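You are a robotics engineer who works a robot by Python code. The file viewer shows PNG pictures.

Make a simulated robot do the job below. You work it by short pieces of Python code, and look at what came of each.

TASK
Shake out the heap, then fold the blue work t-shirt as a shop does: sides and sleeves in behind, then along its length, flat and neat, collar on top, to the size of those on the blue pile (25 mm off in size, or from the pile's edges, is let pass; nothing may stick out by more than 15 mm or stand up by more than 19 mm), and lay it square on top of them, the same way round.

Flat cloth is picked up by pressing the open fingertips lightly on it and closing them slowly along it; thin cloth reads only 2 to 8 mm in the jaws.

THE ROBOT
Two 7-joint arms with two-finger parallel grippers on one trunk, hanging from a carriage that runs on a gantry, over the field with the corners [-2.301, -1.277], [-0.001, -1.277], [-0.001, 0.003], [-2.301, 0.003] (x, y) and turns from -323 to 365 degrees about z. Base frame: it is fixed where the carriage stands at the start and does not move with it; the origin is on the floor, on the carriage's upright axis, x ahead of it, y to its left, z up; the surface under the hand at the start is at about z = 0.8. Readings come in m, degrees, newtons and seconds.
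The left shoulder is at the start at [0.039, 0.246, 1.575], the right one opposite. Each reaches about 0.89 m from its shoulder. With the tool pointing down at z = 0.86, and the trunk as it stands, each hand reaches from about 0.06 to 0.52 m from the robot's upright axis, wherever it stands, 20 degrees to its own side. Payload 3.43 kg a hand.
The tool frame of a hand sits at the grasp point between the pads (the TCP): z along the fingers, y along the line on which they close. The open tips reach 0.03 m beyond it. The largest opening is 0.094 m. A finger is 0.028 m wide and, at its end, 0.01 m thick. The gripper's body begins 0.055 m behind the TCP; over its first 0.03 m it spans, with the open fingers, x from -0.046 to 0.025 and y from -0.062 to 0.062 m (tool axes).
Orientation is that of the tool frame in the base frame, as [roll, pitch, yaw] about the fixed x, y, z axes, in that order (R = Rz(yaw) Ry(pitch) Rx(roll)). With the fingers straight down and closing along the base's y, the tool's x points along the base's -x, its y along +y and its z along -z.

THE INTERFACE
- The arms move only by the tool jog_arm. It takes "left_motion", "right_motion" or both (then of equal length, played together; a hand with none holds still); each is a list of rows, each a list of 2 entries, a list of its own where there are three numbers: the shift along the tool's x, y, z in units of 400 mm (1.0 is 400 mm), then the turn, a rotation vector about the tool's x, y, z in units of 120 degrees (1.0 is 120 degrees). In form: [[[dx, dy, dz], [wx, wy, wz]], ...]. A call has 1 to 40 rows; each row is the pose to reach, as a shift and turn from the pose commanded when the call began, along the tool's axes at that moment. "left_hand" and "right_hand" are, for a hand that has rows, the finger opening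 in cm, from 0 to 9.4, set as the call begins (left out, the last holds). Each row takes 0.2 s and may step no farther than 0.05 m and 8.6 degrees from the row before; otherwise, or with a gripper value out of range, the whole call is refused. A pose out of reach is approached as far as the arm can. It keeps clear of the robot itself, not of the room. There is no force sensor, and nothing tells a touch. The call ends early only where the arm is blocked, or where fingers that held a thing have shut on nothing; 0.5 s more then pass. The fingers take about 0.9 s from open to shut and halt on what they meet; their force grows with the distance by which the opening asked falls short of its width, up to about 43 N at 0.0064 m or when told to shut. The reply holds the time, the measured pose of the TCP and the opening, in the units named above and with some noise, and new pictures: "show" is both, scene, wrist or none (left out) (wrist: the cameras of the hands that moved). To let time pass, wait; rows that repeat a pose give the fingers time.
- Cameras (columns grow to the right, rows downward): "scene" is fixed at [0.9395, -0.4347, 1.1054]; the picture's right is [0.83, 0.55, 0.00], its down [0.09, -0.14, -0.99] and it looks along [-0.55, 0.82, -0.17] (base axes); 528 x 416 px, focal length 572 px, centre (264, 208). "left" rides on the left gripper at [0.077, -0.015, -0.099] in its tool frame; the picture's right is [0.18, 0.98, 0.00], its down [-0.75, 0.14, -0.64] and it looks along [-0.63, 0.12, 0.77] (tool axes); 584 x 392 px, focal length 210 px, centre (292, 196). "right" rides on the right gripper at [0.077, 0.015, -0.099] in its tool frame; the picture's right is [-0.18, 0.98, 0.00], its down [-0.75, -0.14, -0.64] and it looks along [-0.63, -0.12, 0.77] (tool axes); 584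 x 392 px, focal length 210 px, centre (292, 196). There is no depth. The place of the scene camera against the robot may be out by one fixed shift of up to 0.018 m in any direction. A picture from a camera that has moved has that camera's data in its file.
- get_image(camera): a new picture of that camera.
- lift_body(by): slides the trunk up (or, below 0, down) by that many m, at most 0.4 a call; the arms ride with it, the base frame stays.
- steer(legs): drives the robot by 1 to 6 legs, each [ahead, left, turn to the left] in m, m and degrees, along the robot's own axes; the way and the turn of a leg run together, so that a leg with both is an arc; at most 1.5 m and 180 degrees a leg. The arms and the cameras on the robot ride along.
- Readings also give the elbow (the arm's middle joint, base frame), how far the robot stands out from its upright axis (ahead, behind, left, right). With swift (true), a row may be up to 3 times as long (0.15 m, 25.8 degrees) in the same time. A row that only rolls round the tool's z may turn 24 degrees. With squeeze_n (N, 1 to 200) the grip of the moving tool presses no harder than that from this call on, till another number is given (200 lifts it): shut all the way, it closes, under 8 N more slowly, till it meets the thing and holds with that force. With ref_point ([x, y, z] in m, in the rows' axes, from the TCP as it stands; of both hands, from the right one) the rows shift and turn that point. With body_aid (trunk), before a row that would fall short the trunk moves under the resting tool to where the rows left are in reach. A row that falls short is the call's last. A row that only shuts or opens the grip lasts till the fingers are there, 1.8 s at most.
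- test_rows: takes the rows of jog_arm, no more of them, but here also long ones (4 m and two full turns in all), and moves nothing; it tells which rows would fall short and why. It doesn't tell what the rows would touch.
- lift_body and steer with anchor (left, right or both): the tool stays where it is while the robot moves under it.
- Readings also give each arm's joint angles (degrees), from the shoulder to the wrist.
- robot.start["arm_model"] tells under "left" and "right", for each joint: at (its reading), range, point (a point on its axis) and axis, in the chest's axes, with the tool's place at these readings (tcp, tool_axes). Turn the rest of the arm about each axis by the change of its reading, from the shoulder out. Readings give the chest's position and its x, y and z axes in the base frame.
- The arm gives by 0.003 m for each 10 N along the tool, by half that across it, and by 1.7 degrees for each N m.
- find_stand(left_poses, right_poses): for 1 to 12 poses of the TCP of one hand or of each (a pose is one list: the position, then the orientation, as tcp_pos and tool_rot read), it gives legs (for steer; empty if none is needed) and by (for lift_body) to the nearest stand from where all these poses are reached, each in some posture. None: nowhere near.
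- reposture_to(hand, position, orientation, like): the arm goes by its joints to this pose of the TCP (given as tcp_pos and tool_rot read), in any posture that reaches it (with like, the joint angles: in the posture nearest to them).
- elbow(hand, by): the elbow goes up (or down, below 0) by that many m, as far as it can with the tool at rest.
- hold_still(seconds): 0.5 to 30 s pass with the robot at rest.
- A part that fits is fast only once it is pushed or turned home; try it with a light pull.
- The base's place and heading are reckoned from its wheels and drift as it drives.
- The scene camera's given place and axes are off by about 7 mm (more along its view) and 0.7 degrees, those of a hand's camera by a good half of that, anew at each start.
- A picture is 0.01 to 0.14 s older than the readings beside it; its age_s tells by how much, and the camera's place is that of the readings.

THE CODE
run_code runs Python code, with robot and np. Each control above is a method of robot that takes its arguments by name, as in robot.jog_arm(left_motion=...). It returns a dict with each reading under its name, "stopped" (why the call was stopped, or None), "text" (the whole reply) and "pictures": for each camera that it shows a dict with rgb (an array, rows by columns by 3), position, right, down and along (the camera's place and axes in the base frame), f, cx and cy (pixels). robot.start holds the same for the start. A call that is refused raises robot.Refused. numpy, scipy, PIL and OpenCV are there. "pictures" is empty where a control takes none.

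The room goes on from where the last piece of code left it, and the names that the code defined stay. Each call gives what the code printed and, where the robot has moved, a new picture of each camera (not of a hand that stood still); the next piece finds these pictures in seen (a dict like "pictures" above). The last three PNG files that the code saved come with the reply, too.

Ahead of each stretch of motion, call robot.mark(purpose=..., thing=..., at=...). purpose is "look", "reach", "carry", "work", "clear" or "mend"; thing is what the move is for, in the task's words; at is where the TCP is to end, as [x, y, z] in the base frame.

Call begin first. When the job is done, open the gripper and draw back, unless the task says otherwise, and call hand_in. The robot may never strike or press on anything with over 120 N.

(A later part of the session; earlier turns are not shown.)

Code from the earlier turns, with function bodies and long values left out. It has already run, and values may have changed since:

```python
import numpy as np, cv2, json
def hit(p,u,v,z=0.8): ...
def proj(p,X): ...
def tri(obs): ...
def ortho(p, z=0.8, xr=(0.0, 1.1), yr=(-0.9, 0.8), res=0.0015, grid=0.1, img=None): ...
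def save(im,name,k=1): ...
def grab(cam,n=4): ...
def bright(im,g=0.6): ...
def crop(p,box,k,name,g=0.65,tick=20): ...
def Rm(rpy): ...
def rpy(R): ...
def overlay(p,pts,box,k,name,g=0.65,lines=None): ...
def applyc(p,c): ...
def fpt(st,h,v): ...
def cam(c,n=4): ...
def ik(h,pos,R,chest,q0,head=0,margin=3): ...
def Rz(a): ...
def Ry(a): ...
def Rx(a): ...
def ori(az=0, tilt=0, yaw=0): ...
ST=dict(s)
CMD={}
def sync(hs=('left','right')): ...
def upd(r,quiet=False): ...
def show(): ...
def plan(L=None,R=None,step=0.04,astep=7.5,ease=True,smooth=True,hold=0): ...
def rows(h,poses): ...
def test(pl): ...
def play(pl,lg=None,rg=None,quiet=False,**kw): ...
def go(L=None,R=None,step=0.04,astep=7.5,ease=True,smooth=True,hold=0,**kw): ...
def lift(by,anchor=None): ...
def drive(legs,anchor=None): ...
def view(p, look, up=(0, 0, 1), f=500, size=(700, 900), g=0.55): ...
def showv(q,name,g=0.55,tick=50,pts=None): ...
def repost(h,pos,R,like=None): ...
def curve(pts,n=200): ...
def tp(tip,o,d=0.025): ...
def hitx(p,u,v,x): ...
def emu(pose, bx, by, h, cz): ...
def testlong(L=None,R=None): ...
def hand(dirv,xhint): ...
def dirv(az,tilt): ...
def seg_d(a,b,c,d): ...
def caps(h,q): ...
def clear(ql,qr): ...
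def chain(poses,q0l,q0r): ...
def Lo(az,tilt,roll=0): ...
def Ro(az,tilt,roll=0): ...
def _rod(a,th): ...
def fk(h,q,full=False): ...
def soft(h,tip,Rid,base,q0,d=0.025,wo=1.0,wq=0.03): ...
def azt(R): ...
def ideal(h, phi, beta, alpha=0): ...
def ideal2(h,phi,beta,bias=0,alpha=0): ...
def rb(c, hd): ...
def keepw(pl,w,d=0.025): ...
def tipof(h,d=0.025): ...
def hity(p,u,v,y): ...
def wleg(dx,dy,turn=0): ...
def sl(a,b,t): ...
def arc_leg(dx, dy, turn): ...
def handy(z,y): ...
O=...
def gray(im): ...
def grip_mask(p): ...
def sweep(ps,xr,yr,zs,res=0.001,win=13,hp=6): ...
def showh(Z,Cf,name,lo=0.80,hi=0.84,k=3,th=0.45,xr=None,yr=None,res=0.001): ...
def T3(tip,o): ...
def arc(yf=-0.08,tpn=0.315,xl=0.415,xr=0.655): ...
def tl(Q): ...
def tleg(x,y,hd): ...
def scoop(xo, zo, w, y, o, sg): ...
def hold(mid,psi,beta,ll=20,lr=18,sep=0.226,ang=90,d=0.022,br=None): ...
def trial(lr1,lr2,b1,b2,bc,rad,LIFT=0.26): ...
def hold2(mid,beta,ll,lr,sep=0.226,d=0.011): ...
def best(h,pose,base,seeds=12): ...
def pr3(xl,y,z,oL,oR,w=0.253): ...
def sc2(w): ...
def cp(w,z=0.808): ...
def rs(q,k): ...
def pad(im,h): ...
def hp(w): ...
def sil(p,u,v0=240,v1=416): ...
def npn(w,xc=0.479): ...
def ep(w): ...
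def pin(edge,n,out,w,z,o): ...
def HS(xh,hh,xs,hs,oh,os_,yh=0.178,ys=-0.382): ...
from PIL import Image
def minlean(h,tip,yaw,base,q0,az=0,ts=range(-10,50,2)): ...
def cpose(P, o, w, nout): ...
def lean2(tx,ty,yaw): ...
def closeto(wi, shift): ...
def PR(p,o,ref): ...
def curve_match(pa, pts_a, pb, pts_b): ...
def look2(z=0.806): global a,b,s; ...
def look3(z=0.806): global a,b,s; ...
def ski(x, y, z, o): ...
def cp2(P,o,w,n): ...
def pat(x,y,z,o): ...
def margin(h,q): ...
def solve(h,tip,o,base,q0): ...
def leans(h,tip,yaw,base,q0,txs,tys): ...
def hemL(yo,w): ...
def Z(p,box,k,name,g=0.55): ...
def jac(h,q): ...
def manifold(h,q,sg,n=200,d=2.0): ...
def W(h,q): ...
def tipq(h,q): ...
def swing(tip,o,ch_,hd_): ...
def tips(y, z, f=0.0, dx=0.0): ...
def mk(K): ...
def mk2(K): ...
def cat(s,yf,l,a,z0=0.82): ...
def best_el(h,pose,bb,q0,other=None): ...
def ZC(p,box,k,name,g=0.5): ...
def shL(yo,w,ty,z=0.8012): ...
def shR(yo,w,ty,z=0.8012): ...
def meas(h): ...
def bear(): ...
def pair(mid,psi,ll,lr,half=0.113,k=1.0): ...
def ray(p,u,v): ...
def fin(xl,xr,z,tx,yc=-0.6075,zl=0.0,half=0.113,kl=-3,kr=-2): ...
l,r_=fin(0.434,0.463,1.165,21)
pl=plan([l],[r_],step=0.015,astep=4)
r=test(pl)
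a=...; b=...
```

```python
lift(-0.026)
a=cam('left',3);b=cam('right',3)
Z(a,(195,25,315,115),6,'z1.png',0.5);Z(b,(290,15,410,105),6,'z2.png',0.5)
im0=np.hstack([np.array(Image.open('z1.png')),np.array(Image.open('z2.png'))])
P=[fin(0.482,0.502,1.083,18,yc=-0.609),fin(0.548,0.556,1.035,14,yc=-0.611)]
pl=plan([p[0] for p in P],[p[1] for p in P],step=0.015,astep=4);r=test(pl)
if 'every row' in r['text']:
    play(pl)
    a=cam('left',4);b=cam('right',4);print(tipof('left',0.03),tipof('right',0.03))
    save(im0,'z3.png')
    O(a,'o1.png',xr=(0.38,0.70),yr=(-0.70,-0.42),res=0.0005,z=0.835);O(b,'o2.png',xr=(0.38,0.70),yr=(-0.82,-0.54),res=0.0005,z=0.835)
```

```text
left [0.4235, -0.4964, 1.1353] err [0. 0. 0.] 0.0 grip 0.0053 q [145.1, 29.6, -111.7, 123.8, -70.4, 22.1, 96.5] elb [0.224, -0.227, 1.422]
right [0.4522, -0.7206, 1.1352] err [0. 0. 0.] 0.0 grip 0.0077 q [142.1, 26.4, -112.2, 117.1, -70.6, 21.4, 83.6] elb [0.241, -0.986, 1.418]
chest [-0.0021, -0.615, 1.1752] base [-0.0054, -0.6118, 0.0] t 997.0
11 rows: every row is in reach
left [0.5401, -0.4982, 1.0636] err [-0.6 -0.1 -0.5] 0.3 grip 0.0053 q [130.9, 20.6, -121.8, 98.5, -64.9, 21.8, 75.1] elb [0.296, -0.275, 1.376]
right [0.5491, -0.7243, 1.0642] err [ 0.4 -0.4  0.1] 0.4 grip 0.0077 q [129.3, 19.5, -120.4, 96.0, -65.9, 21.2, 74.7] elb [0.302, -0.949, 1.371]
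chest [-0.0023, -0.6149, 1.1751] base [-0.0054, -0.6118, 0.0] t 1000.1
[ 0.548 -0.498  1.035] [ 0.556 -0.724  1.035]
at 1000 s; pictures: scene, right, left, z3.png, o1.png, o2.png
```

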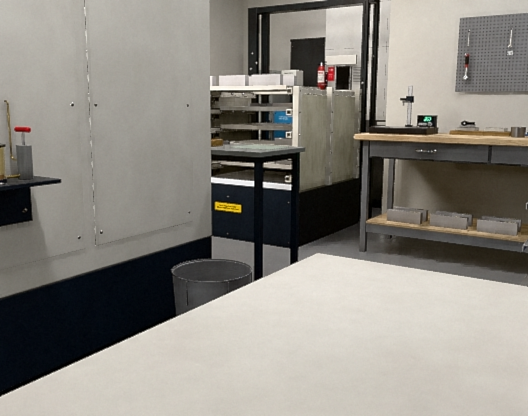

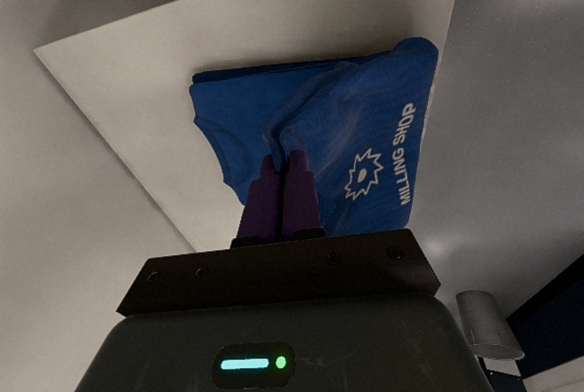

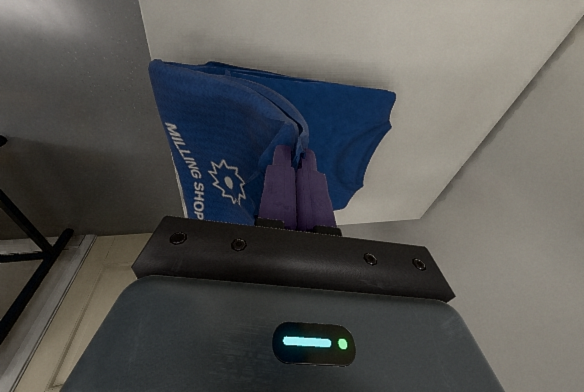

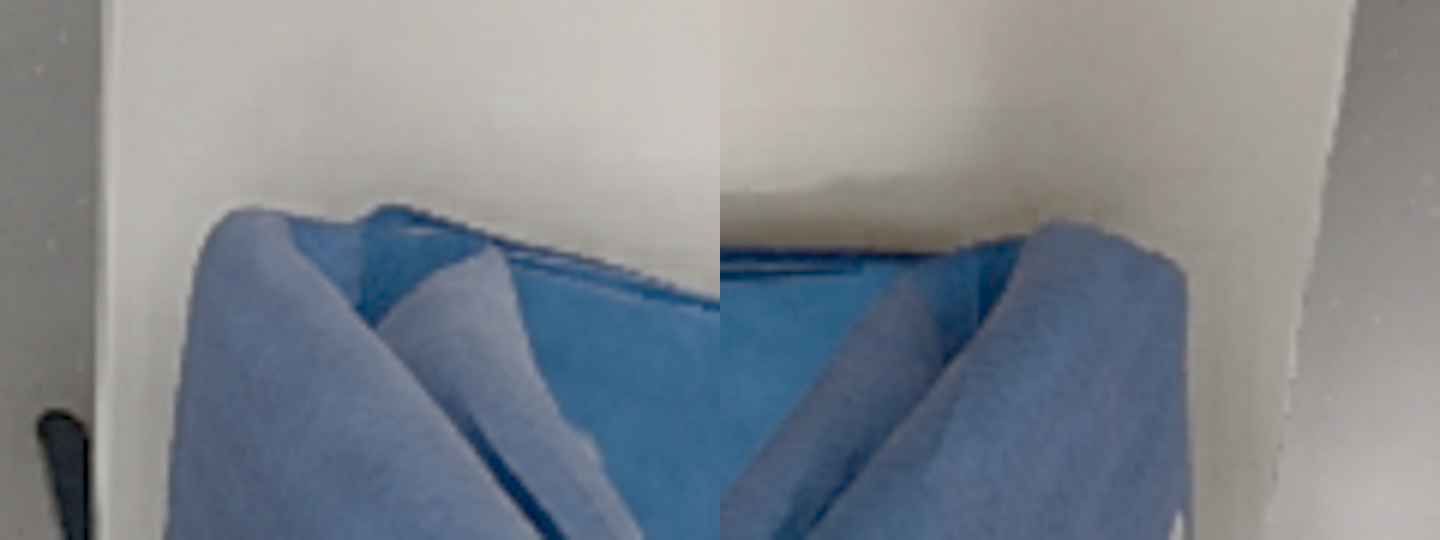

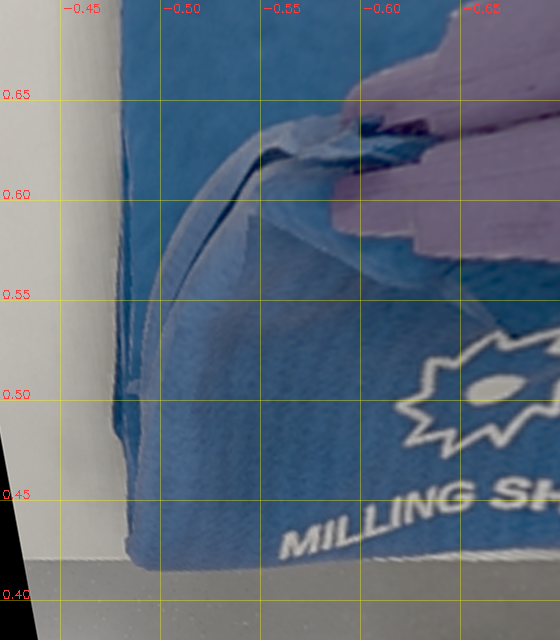

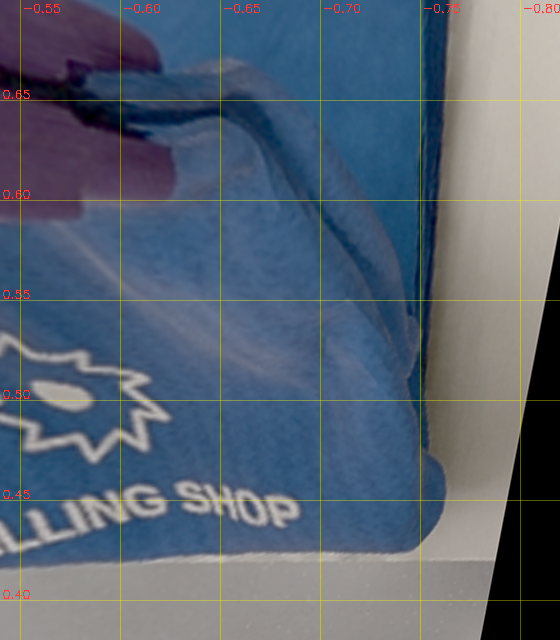

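```python
P=[fin(0.528,0.538,1.10,15,yc=-0.610)]
pl=plan([p[0] for p in P],[p[1] for p in P],step=0.015,astep=4);r=test(pl)
def lk(z=0.835):
    global a,b
    a=cam('left',4);b=cam('right',4)
    O(a,'o1.png',xr=(0.38,0.86),yr=(-0.72,-0.42),res=0.0005,z=z);O(b,'o2.png',xr=(0.38,0.86),yr=(-0.82,-0.52),res=0.0005,z=z)
    save(np.hstack([np.array(Image.open('o1.png')),np.array(Image.open('o2.png'))]),'oo.png')
    Z(a,(130,20,340,170),4,'z1.png',0.5);Z(b,(240,10,450,160),4,'z2.png',0.5)
    im=np.hstack([np.array(Image.open('z1.png')),np.array(Image.open('z2.png'))])
    import os
    for f in('o1.png','o2.png','z1.png','z2.png'): os.remove(f)
    save(im,'zz.png')
if 'every row' in r['text']:
    play(pl);lk()
```

```text
6 rows: every row is in reach
left [0.5201, -0.4968, 1.1285] err [-0.1  0.3 -0.5] 0.3 grip 0.0053 q [138.0, 21.7, -119.2, 99.8, -69.1, 27.6, 74.9] elb [0.267, -0.269, 1.407]
right [0.5305, -0.7232, 1.129] err [ 0.3 -0.3  0. ] 0.1 grip 0.0077 q [136.3, 19.9, -118.1, 96.6, -70.1, 27.1, 73.8] elb [0.275, -0.95, 1.403]
chest [-0.0022, -0.615, 1.1756] base [-0.0054, -0.6118, 0.0] t 1002.3
at 1003 s; pictures: scene, right, left, oo.png, zz.png
```

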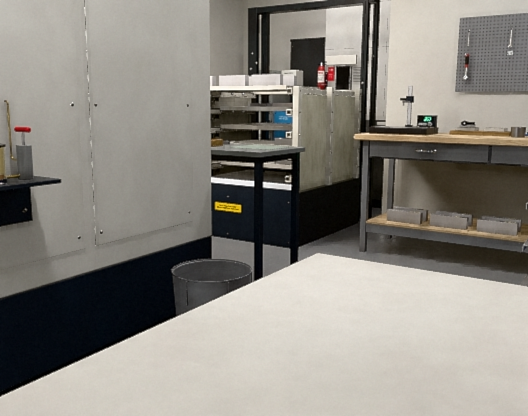

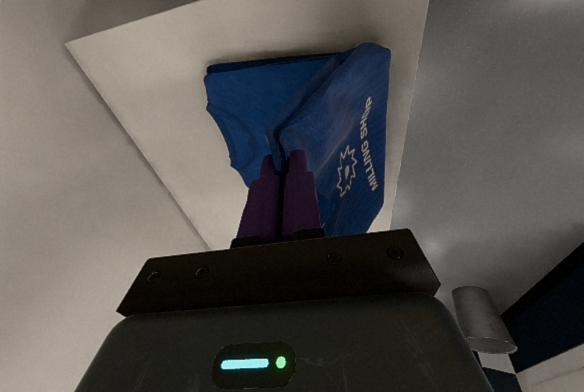

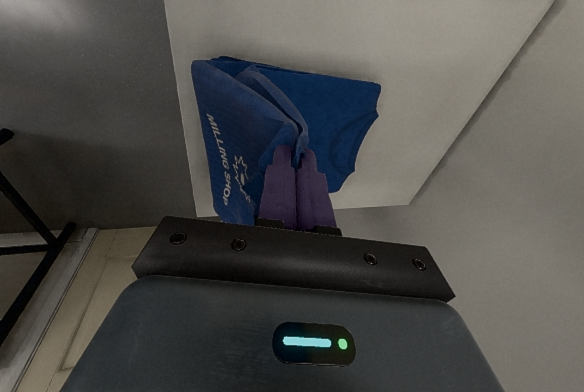

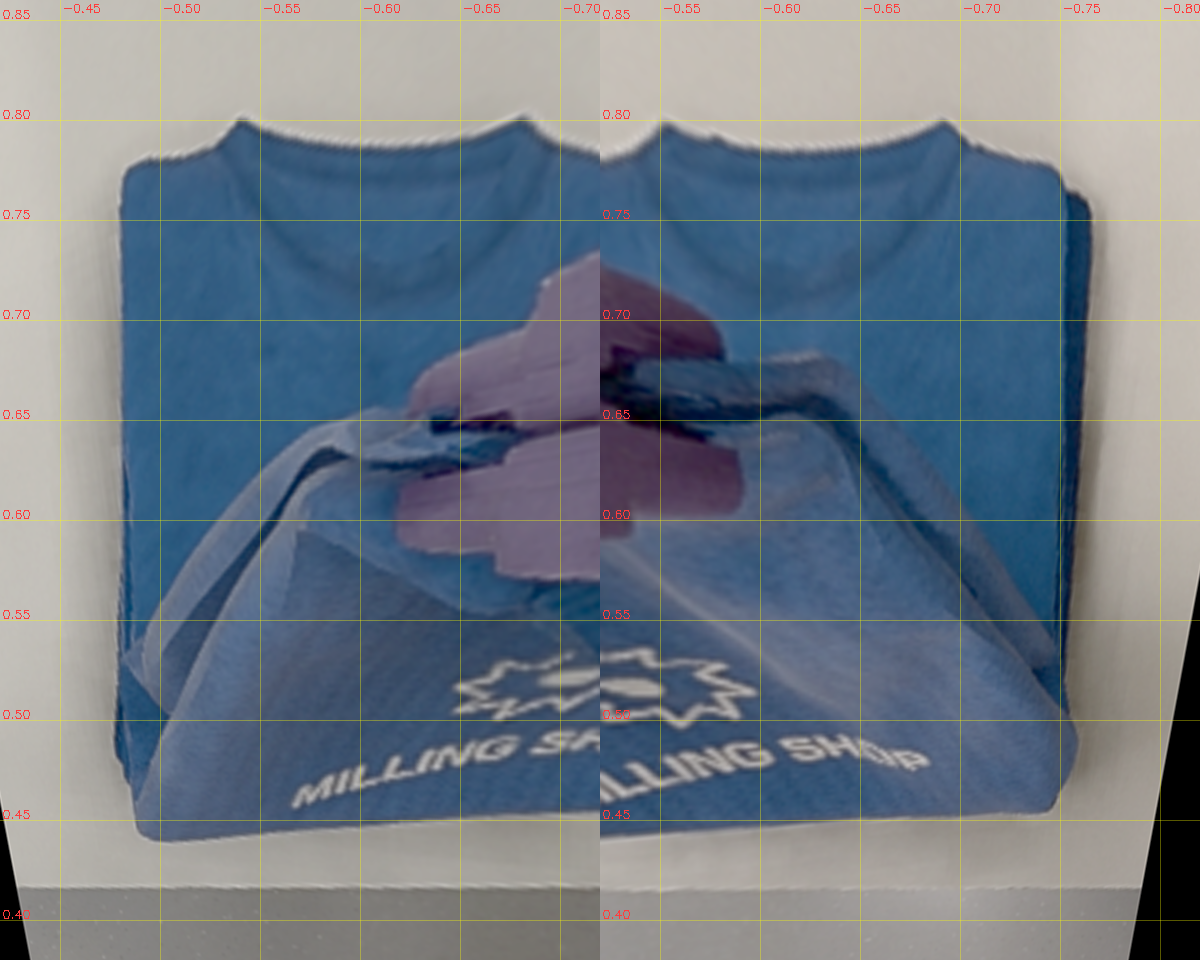

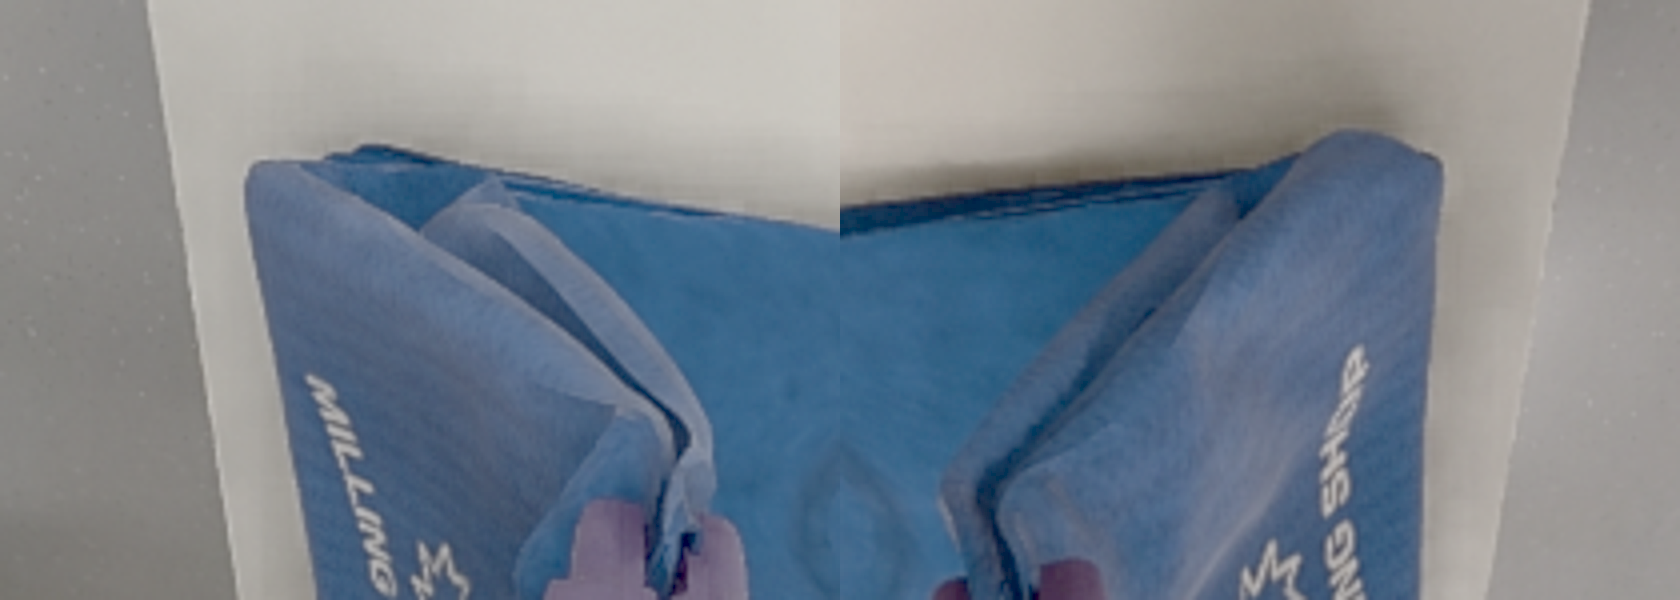

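```python
P=[fin(0.585,0.588,1.053,12,yc=-0.612),fin(0.640,0.638,1.003,11,yc=-0.614),fin(0.680,0.677,0.962,12,yc=-0.615)]
pl=plan([p[0] for p in P],[p[1] for p in P],step=0.018,astep=4);r=test(pl)
if 'every row' in r['text']:
    play(pl);lk()
```

```text
13 rows: every row is in reach
left [0.673, -0.5017, 0.99] err [-0.8  0.3 -1.3] 0.2 grip 0.0053 q [112.5, 5.0, -127.5, 57.2, -63.5, 28.2, 51.8] elb [0.359, -0.364, 1.287]
right [0.6716, -0.7277, 0.9918] err [0.8 0.3 0.5] 0.2 grip 0.0077 q [113.1, 5.0, -127.9, 58.0, -63.2, 28.1, 58.9] elb [0.358, -0.866, 1.29]
chest [-0.0022, -0.615, 1.1746] base [-0.0054, -0.6118, 0.0] t 1006.0
at 1006 s; pictures: scene, right, left, oo.png, zz.png
```

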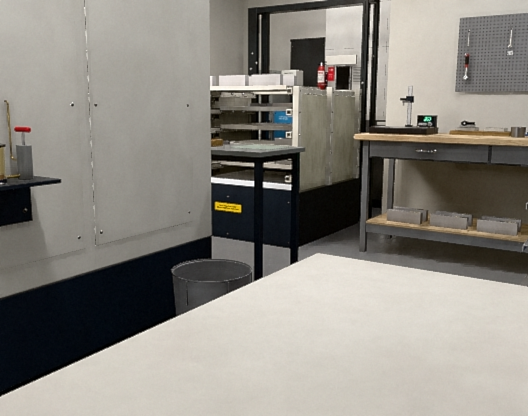

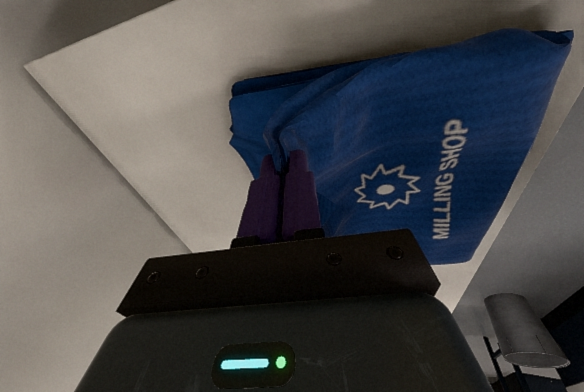

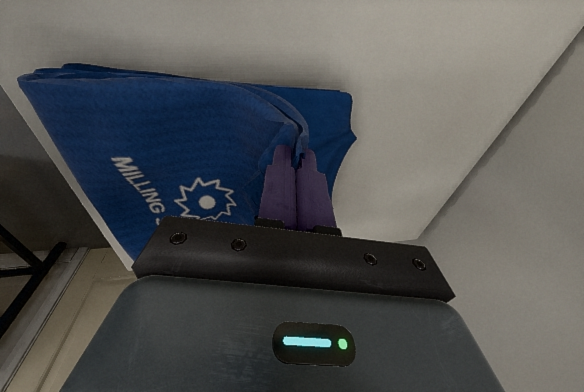

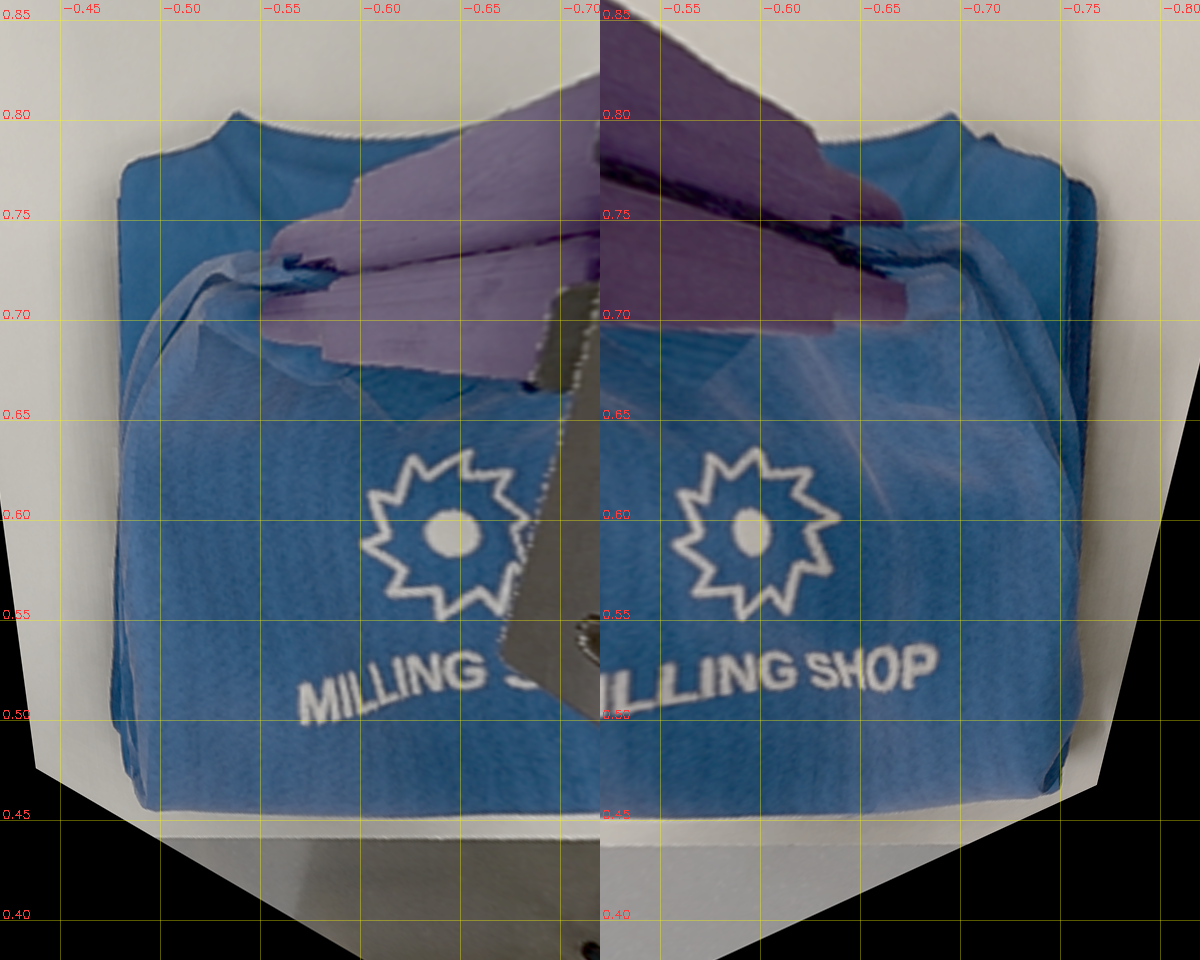

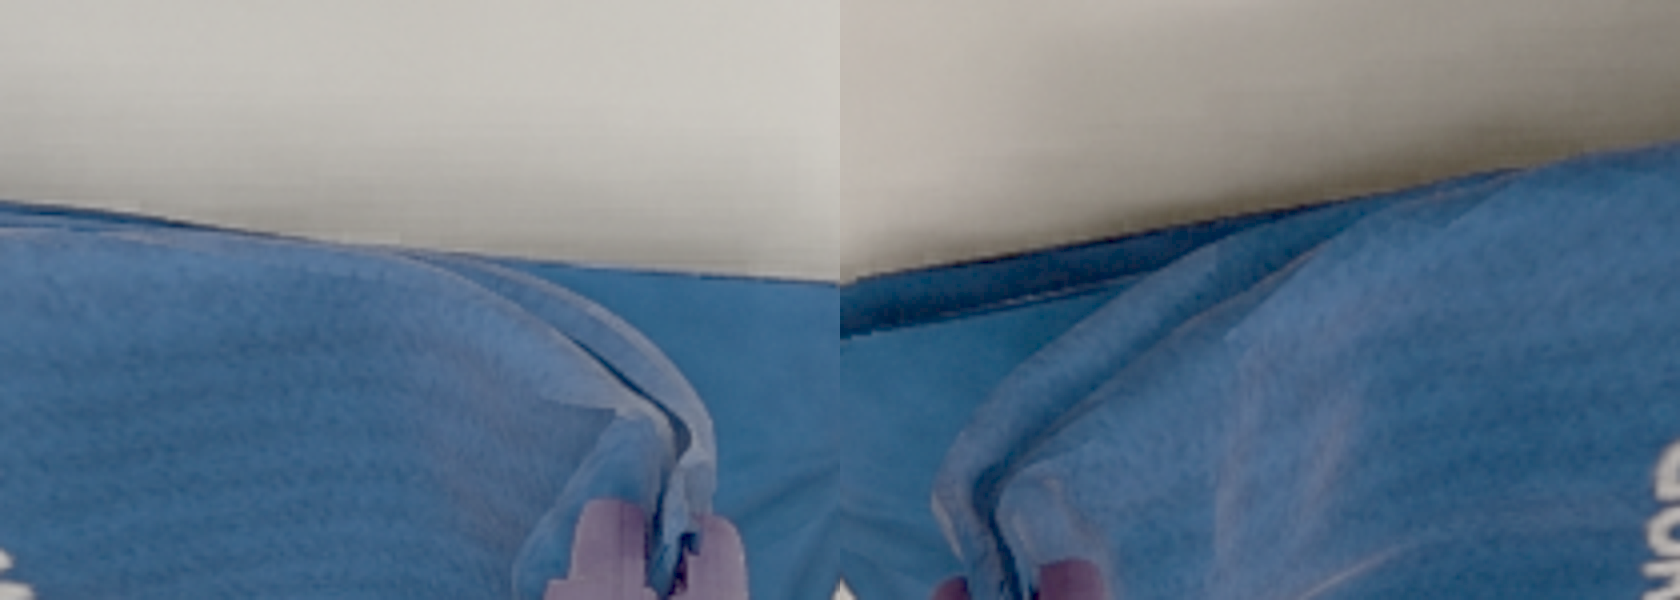

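```python
P=[fin(0.722,0.719,0.917,17,yc=-0.616),fin(0.750,0.748,0.878,22,yc=-0.616),fin(0.761,0.759,0.853,24,yc=-0.616)]
qL=np.array(ST['left_joint angles']);qR=np.array(ST['right_joint angles']);bb=(*ST['chest position'][:2],0,ST['chest position'][2])
chain([(l,r_,bb) for l,r_ in P+[fin(0.80,0.80,0.853,33),fin(0.83,0.83,0.853,40)]],qL,qR)
pl=plan([p[0] for p in P],[p[1] for p in P],step=0.015,astep=4);r=test(pl)
if 'every row' in r['text']:
    play(pl);lk(0.84)
    ZC(a,(150,90,400,240),4,'z1.png');ZC(b,(190,90,440,250),4,'z2.png');save(np.vstack([np.array(Image.open('z1.png')),np.array(Image.open('z2.png'))]),'zz.png')
    import os;os.remove('z1.png');os.remove('z2.png')
```

```text
L [ 106.    1. -131.   48.  -57.   25.   51.] 0 0 [ 0.37 -0.38  1.25] | R [ 106.    2. -131.   50.  -56.   24.   58.] 0 0 [ 0.37 -0.85  1.25] | clr 0.089
L [ 100.   -0. -132.   43.  -51.   20.   51.] 0 0 [ 0.37 -0.39  1.21] | R [ 101.    1. -132.   45.  -50.   20.   58.] 0 0 [ 0.37 -0.84  1.22] | clr 0.096
L [  97.   -1. -133.   39.  -47.   18.   51.] 0 0 [ 0.38 -0.4   1.19] | R [  97.   -0. -133.   41.  -47.   18.   58.] 0 0 [ 0.38 -0.84  1.2 ] | clr 0.098
L [  94.   -1. -134.   36.  -40.   11.   52.] 0 0 [ 0.38 -0.4   1.18] | R [  93.   -3. -135.   34.  -40.   13.   58.] 0 0 [ 0.38 -0.82  1.17] | clr 0.107
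L [  90.   -3. -136.   30.  -35.    8.   51.] 0 0 [ 0.38 -0.41  1.16] | R [  90.   -6. -137.   27.  -35.   10.   58.] 0 0 [ 0.37 -0.81  1.15] | clr 0.112
11 rows: every row is in reach
left [0.7488, -0.5025, 0.8836] err [0.  0.5 3.2] 0.6 grip 0.0053 q [95.0, 0.2, -125.8, 37.9, -51.7, 13.8, 45.7] elb [0.377, -0.393, 1.186]
right [0.7486, -0.7291, 0.8843] err [ 1.8 -0.1  3.9] 0.6 grip 0.0077 q [95.5, 0.5, -126.7, 39.2, -51.2, 13.4, 52.5] elb [0.377, -0.839, 1.189]
chest [-0.0017, -0.615, 1.175] base [-0.0055, -0.6118, 0.0] t 1008.9
at 1011 s; pictures: scene, right, left, oo.png, zz.png
```

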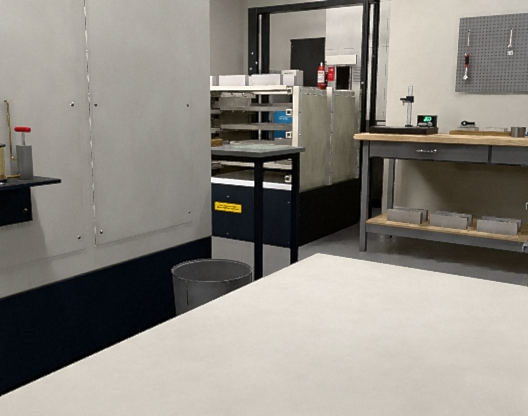

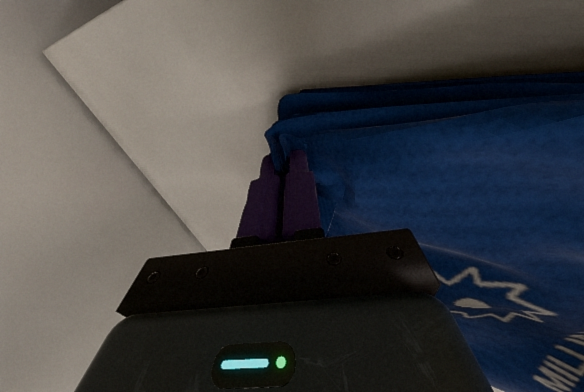

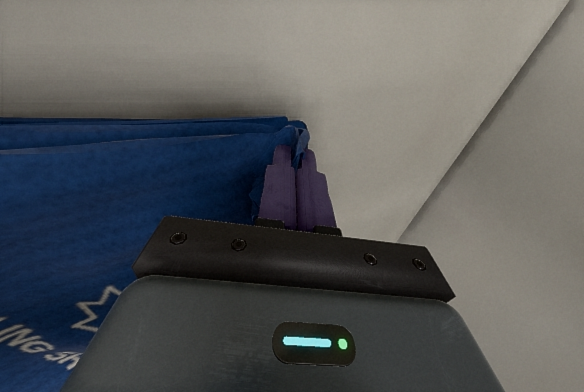

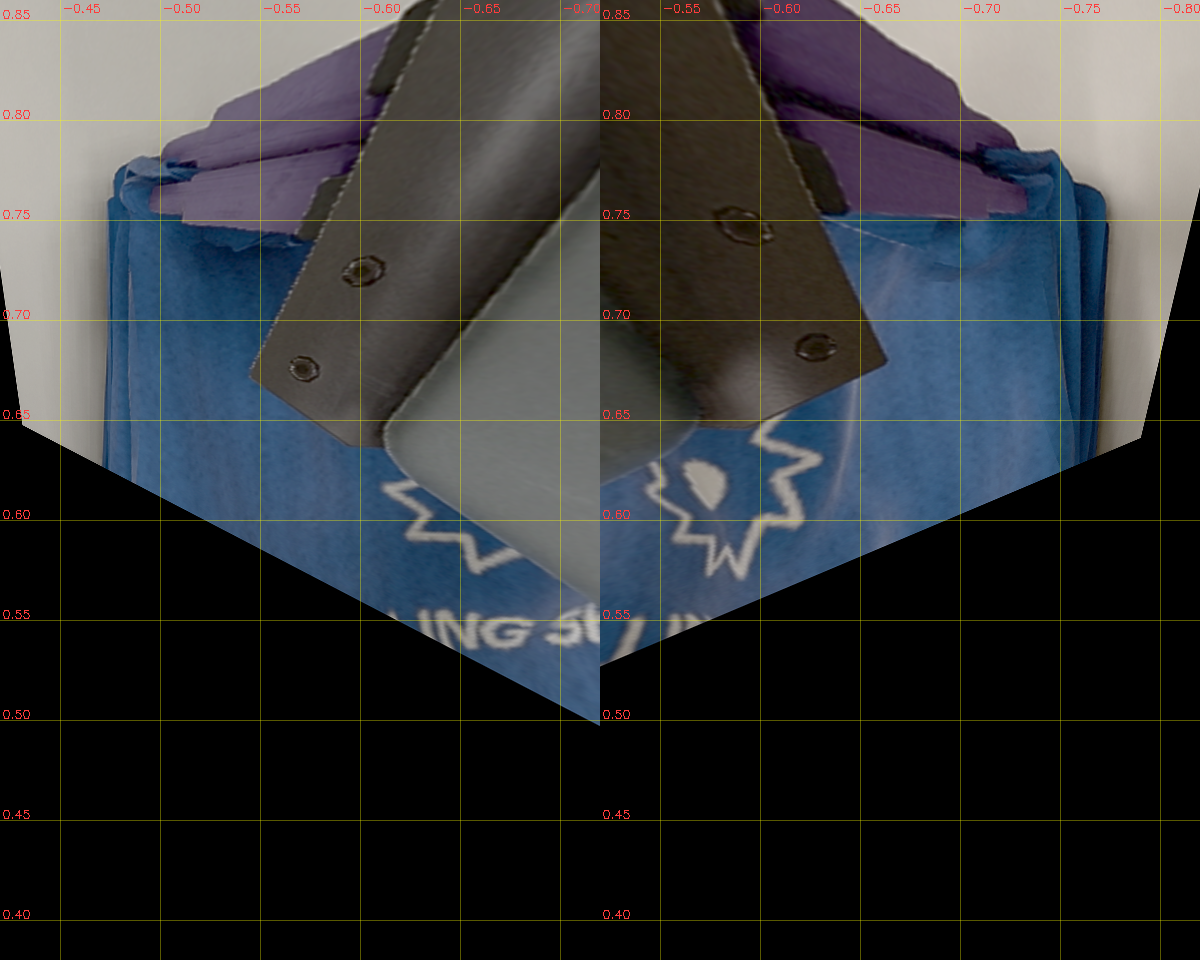

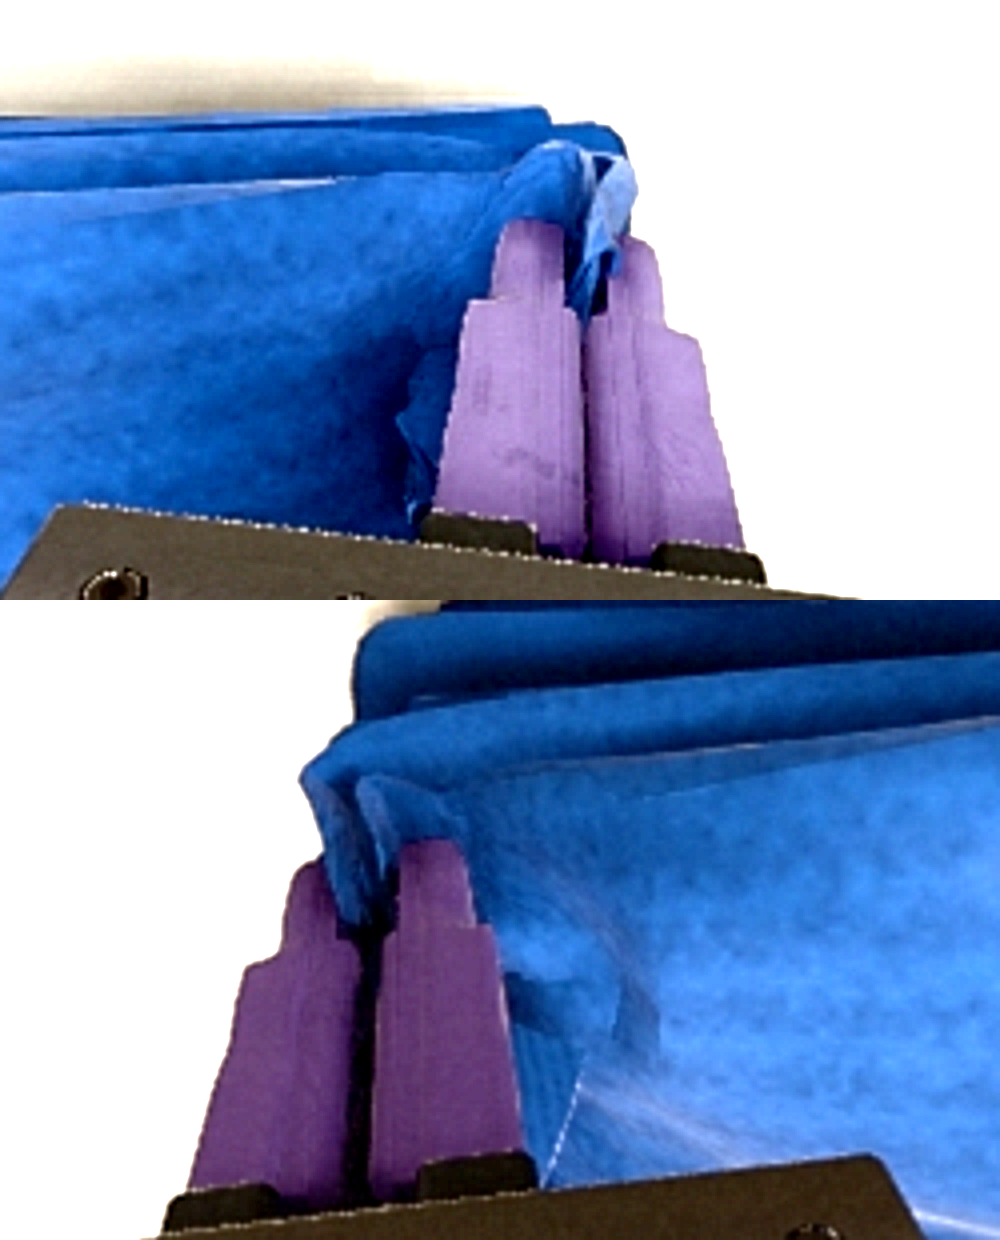

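```python
robot.mark(purpose='clear',thing='folded blue work t-shirt: stroke its shoulders flat and let go',at=[0.76,-0.50,0.98])
def br(x,zlow,tx,w=0.026): return fin(x,x-0.001,zlow+(w/2+0.01)*np.sin(np.radians(tx)),tx,yc=-0.616)
P0=br(0.763,0.855,25)
P=[br(0.785,0.855,30),br(0.805,0.853,35),br(0.826,0.852,40)]
pl0=plan([P0[0]],[P0[1]],step=0.02,hold=2)
sv=dict(CMD);CMD['left'],CMD['right']=P0
pl1=plan([p[0] for p in P],[p[1] for p in P],step=0.011,astep=4,ease=False)
CMD.update(sv)
pl={h:pl0[h]+pl1[h] for h in pl0}
r=test(pl)
if 'every row' in r['text']:
    play(pl,lg=2.6,rg=2.6)
    a=cam('left',4);b=cam('right',4)
    ZC(a,(110,90,400,240),4,'z1.png');ZC(b,(190,90,480,250),4,'z2.png');save(np.vstack([np.array(Image.open('z1.png')),np.array(Image.open('z2.png'))]),'zz.png')
    os.remove('z1.png');os.remove('z2.png')
```

```text
9 rows: every row is in reach
left [0.8061, -0.502, 0.8893] err [-0.6  1.  -0.5] 0.3 grip 0.0262 q [91.0, -1.2, -126.5, 31.8, -39.6, 3.0, 44.6] elb [0.376, -0.401, 1.162]
right [0.8058, -0.7293, 0.8912] err [ 0.1 -0.3  1.4] 0.4 grip 0.0257 q [91.8, -0.1, -126.9, 34.4, -38.6, 2.0, 51.0] elb [0.377, -0.836, 1.167]
chest [-0.0022, -0.6149, 1.1748] base [-0.0054, -0.6117, 0.0] t 1013.8
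at 1014 s; pictures: scene, right, left, zz.png
```

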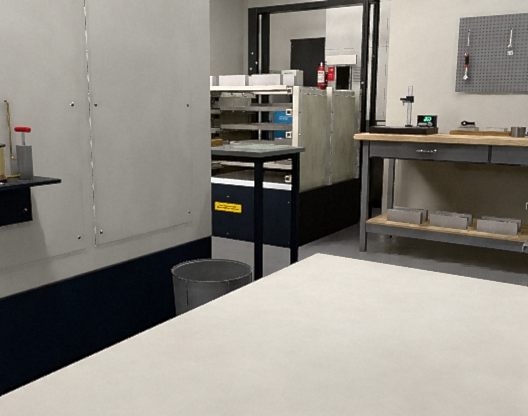

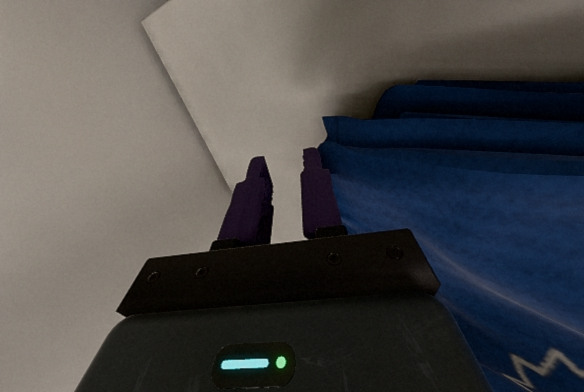

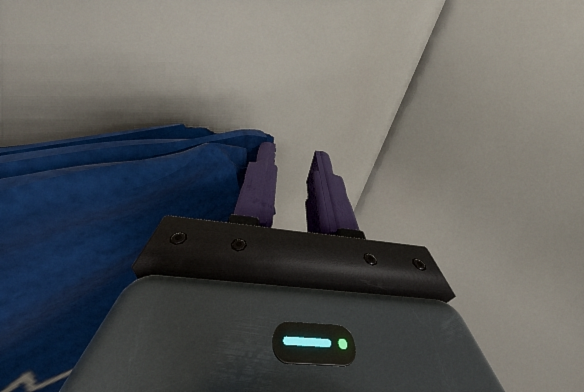

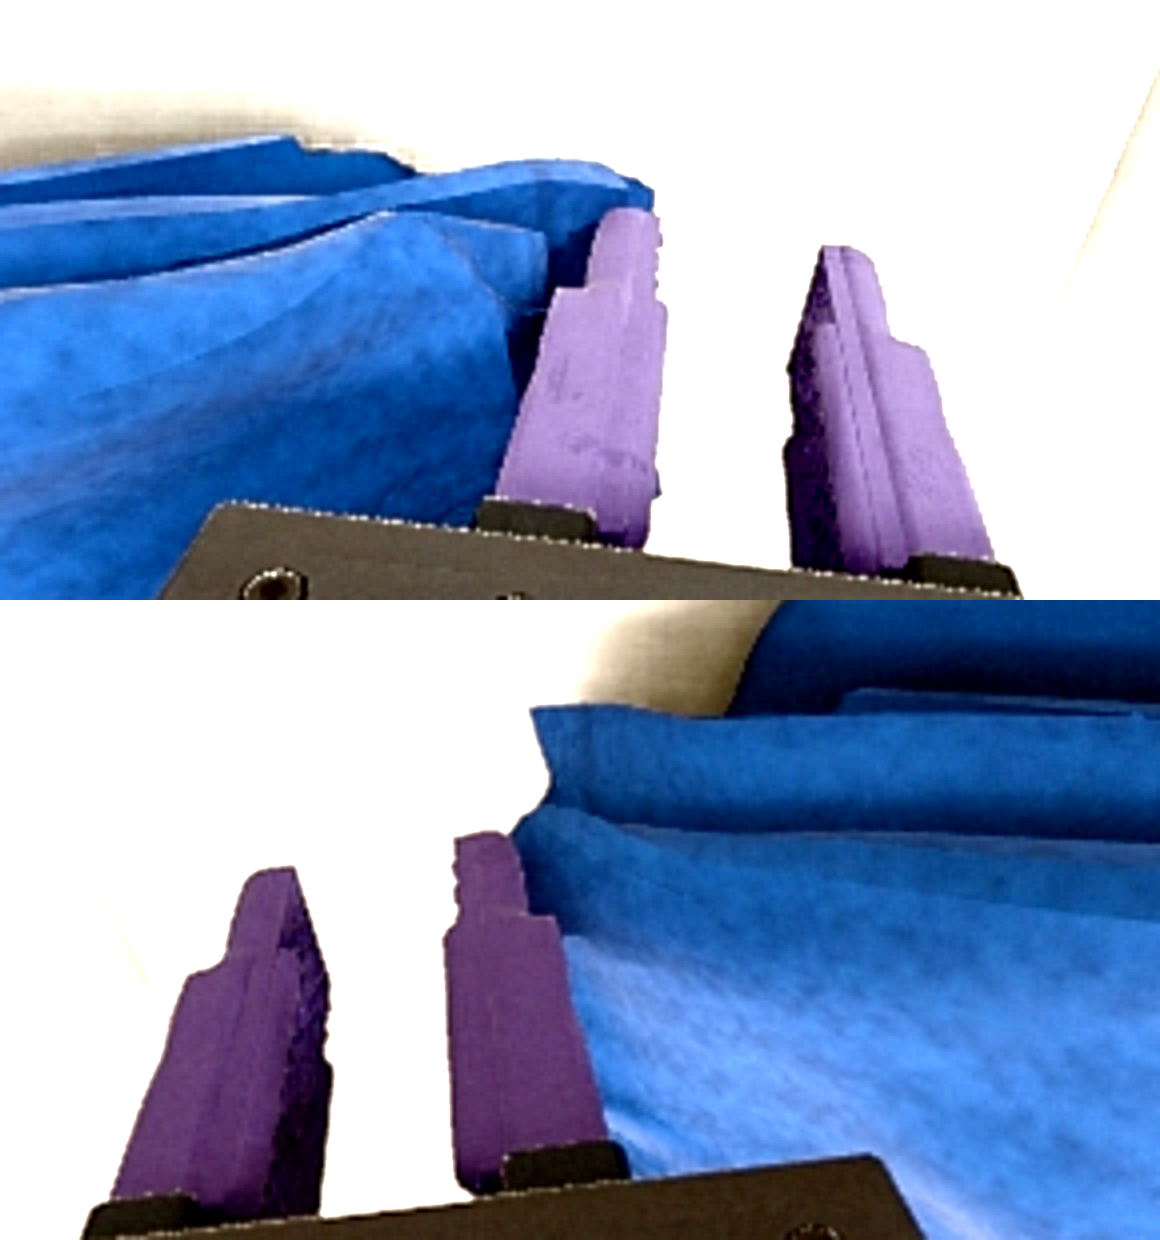

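```python
VL=[];VR=[]
def snap():
    global a,b
    a=cam('left',4);b=cam('right',4);VL.append(a);VR.append(b)
P=[fin(0.815,0.815,0.905,38,yc=-0.616),fin(0.745,0.745,0.985,24,yc=-0.616)]
pl=plan([p[0] for p in P],[p[1] for p in P],step=0.025,astep=5);r=test(pl)
if 'every row' in r['text']:
    play(pl,quiet=True);snap()
    P=[fin(0.64,0.64,1.05,12,yc=-0.616)]
    pl=plan([p[0] for p in P],[p[1] for p in P],step=0.03,astep=5);r=test(pl)
    if 'every row' in r['text']:
        play(pl);snap()
    O(a,'o1.png',xr=(0.40,0.88),yr=(-0.82,-0.42),res=0.0005,z=0.85);O(b,'o2.png',xr=(0.40,0.88),yr=(-0.82,-0.42),res=0.0005,z=0.85)
```

```text
7 rows: every row is in reach
5 rows: every row is in reach
left [0.6335, -0.5016, 1.0784] err [-0.3  1.4 -0.9] 0.1 grip 0.0262 q [121.7, 9.9, -120.6, 66.5, -72.7, 28.6, 52.7] elb [0.334, -0.337, 1.34]
right [0.6337, -0.7293, 1.08] err [-0.1 -0.3  0.7] 0.3 grip 0.0257 q [121.7, 10.2, -120.1, 66.7, -72.9, 28.1, 57.6] elb [0.334, -0.895, 1.34]
chest [-0.0021, -0.615, 1.1752] base [-0.0054, -0.6118, 0.0] t 1017.6
at 1018 s; pictures: scene, right, left, o1.png, o2.png
```

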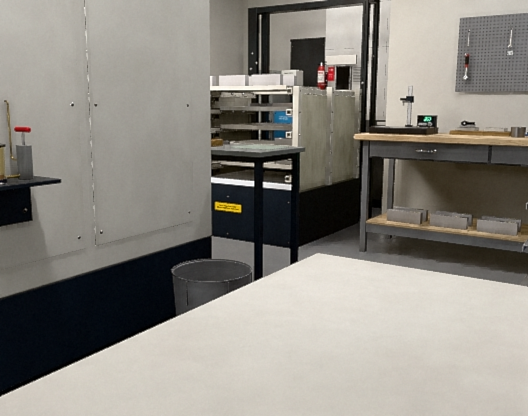

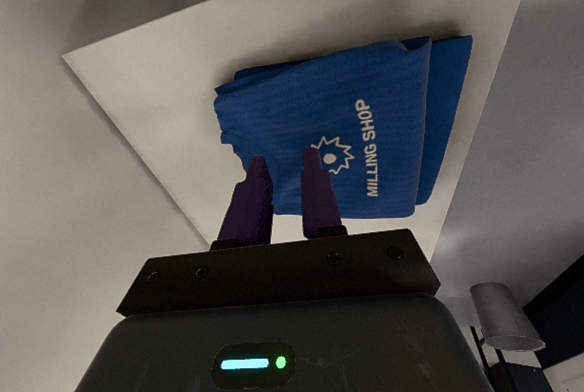

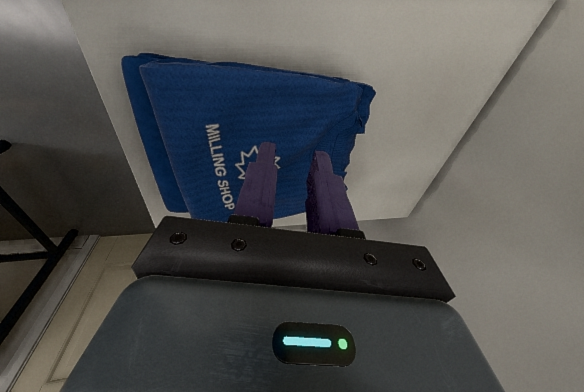

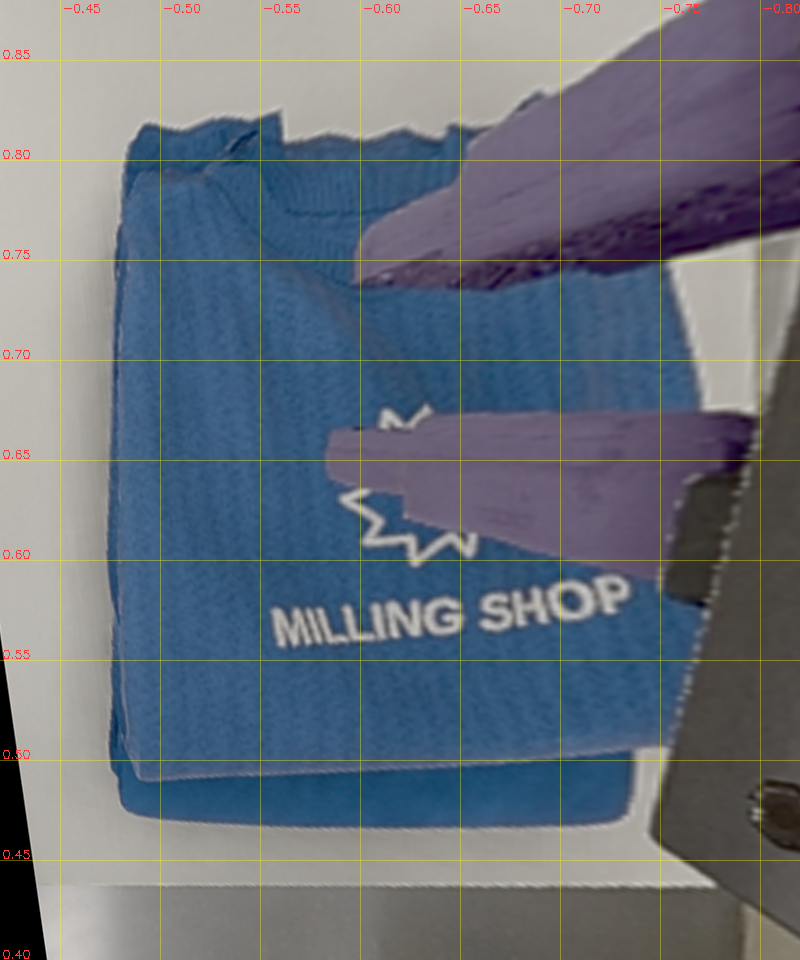

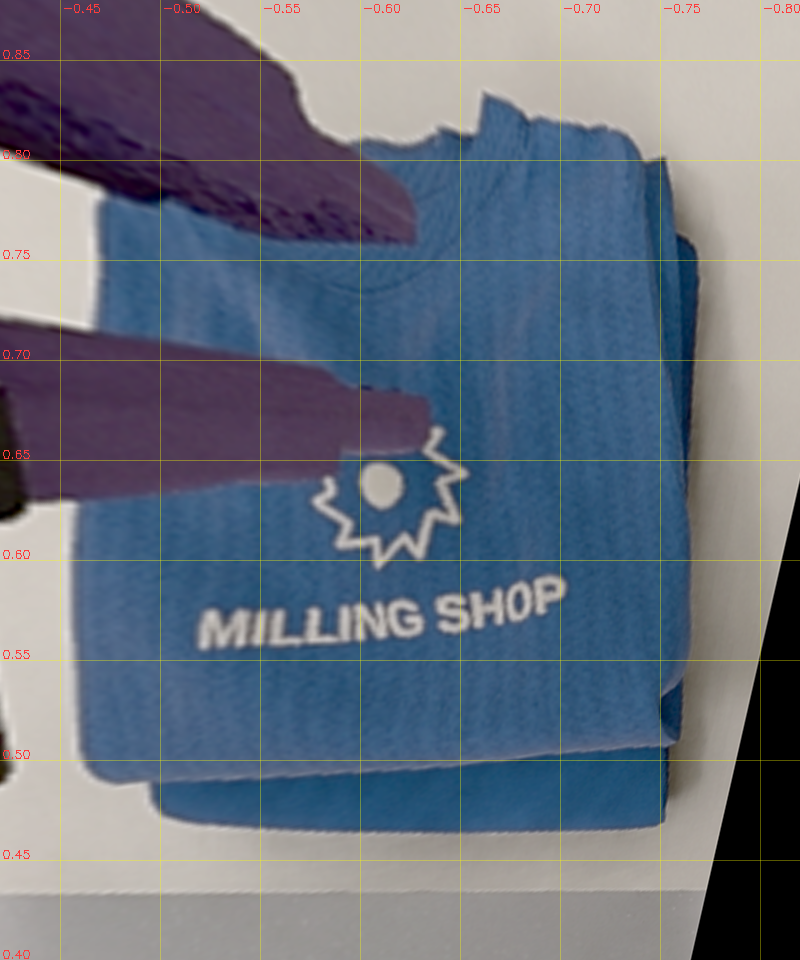

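```python
zs=np.arange(0.815,0.895,0.001)
Z1,C1=sweep(VL,(0.44,0.86),(-0.79,-0.45),zs,win=15);Z2,C2=sweep(VR,(0.44,0.86),(-0.79,-0.45),zs,win=15)
Zc=np.where(C1>C2,Z1,Z2);Cc=np.maximum(C1,C2)
showh(Zc,Cc,'h.png',lo=0.82,hi=0.885,k=3,th=0.45)
ZC(VL[0],(215,70,375,230),6,'z1.png');ZC(VR[0],(215,70,375,230),6,'z2.png')
```

```text
at 1018 s; pictures: h.png, z1.png, z2.png
```

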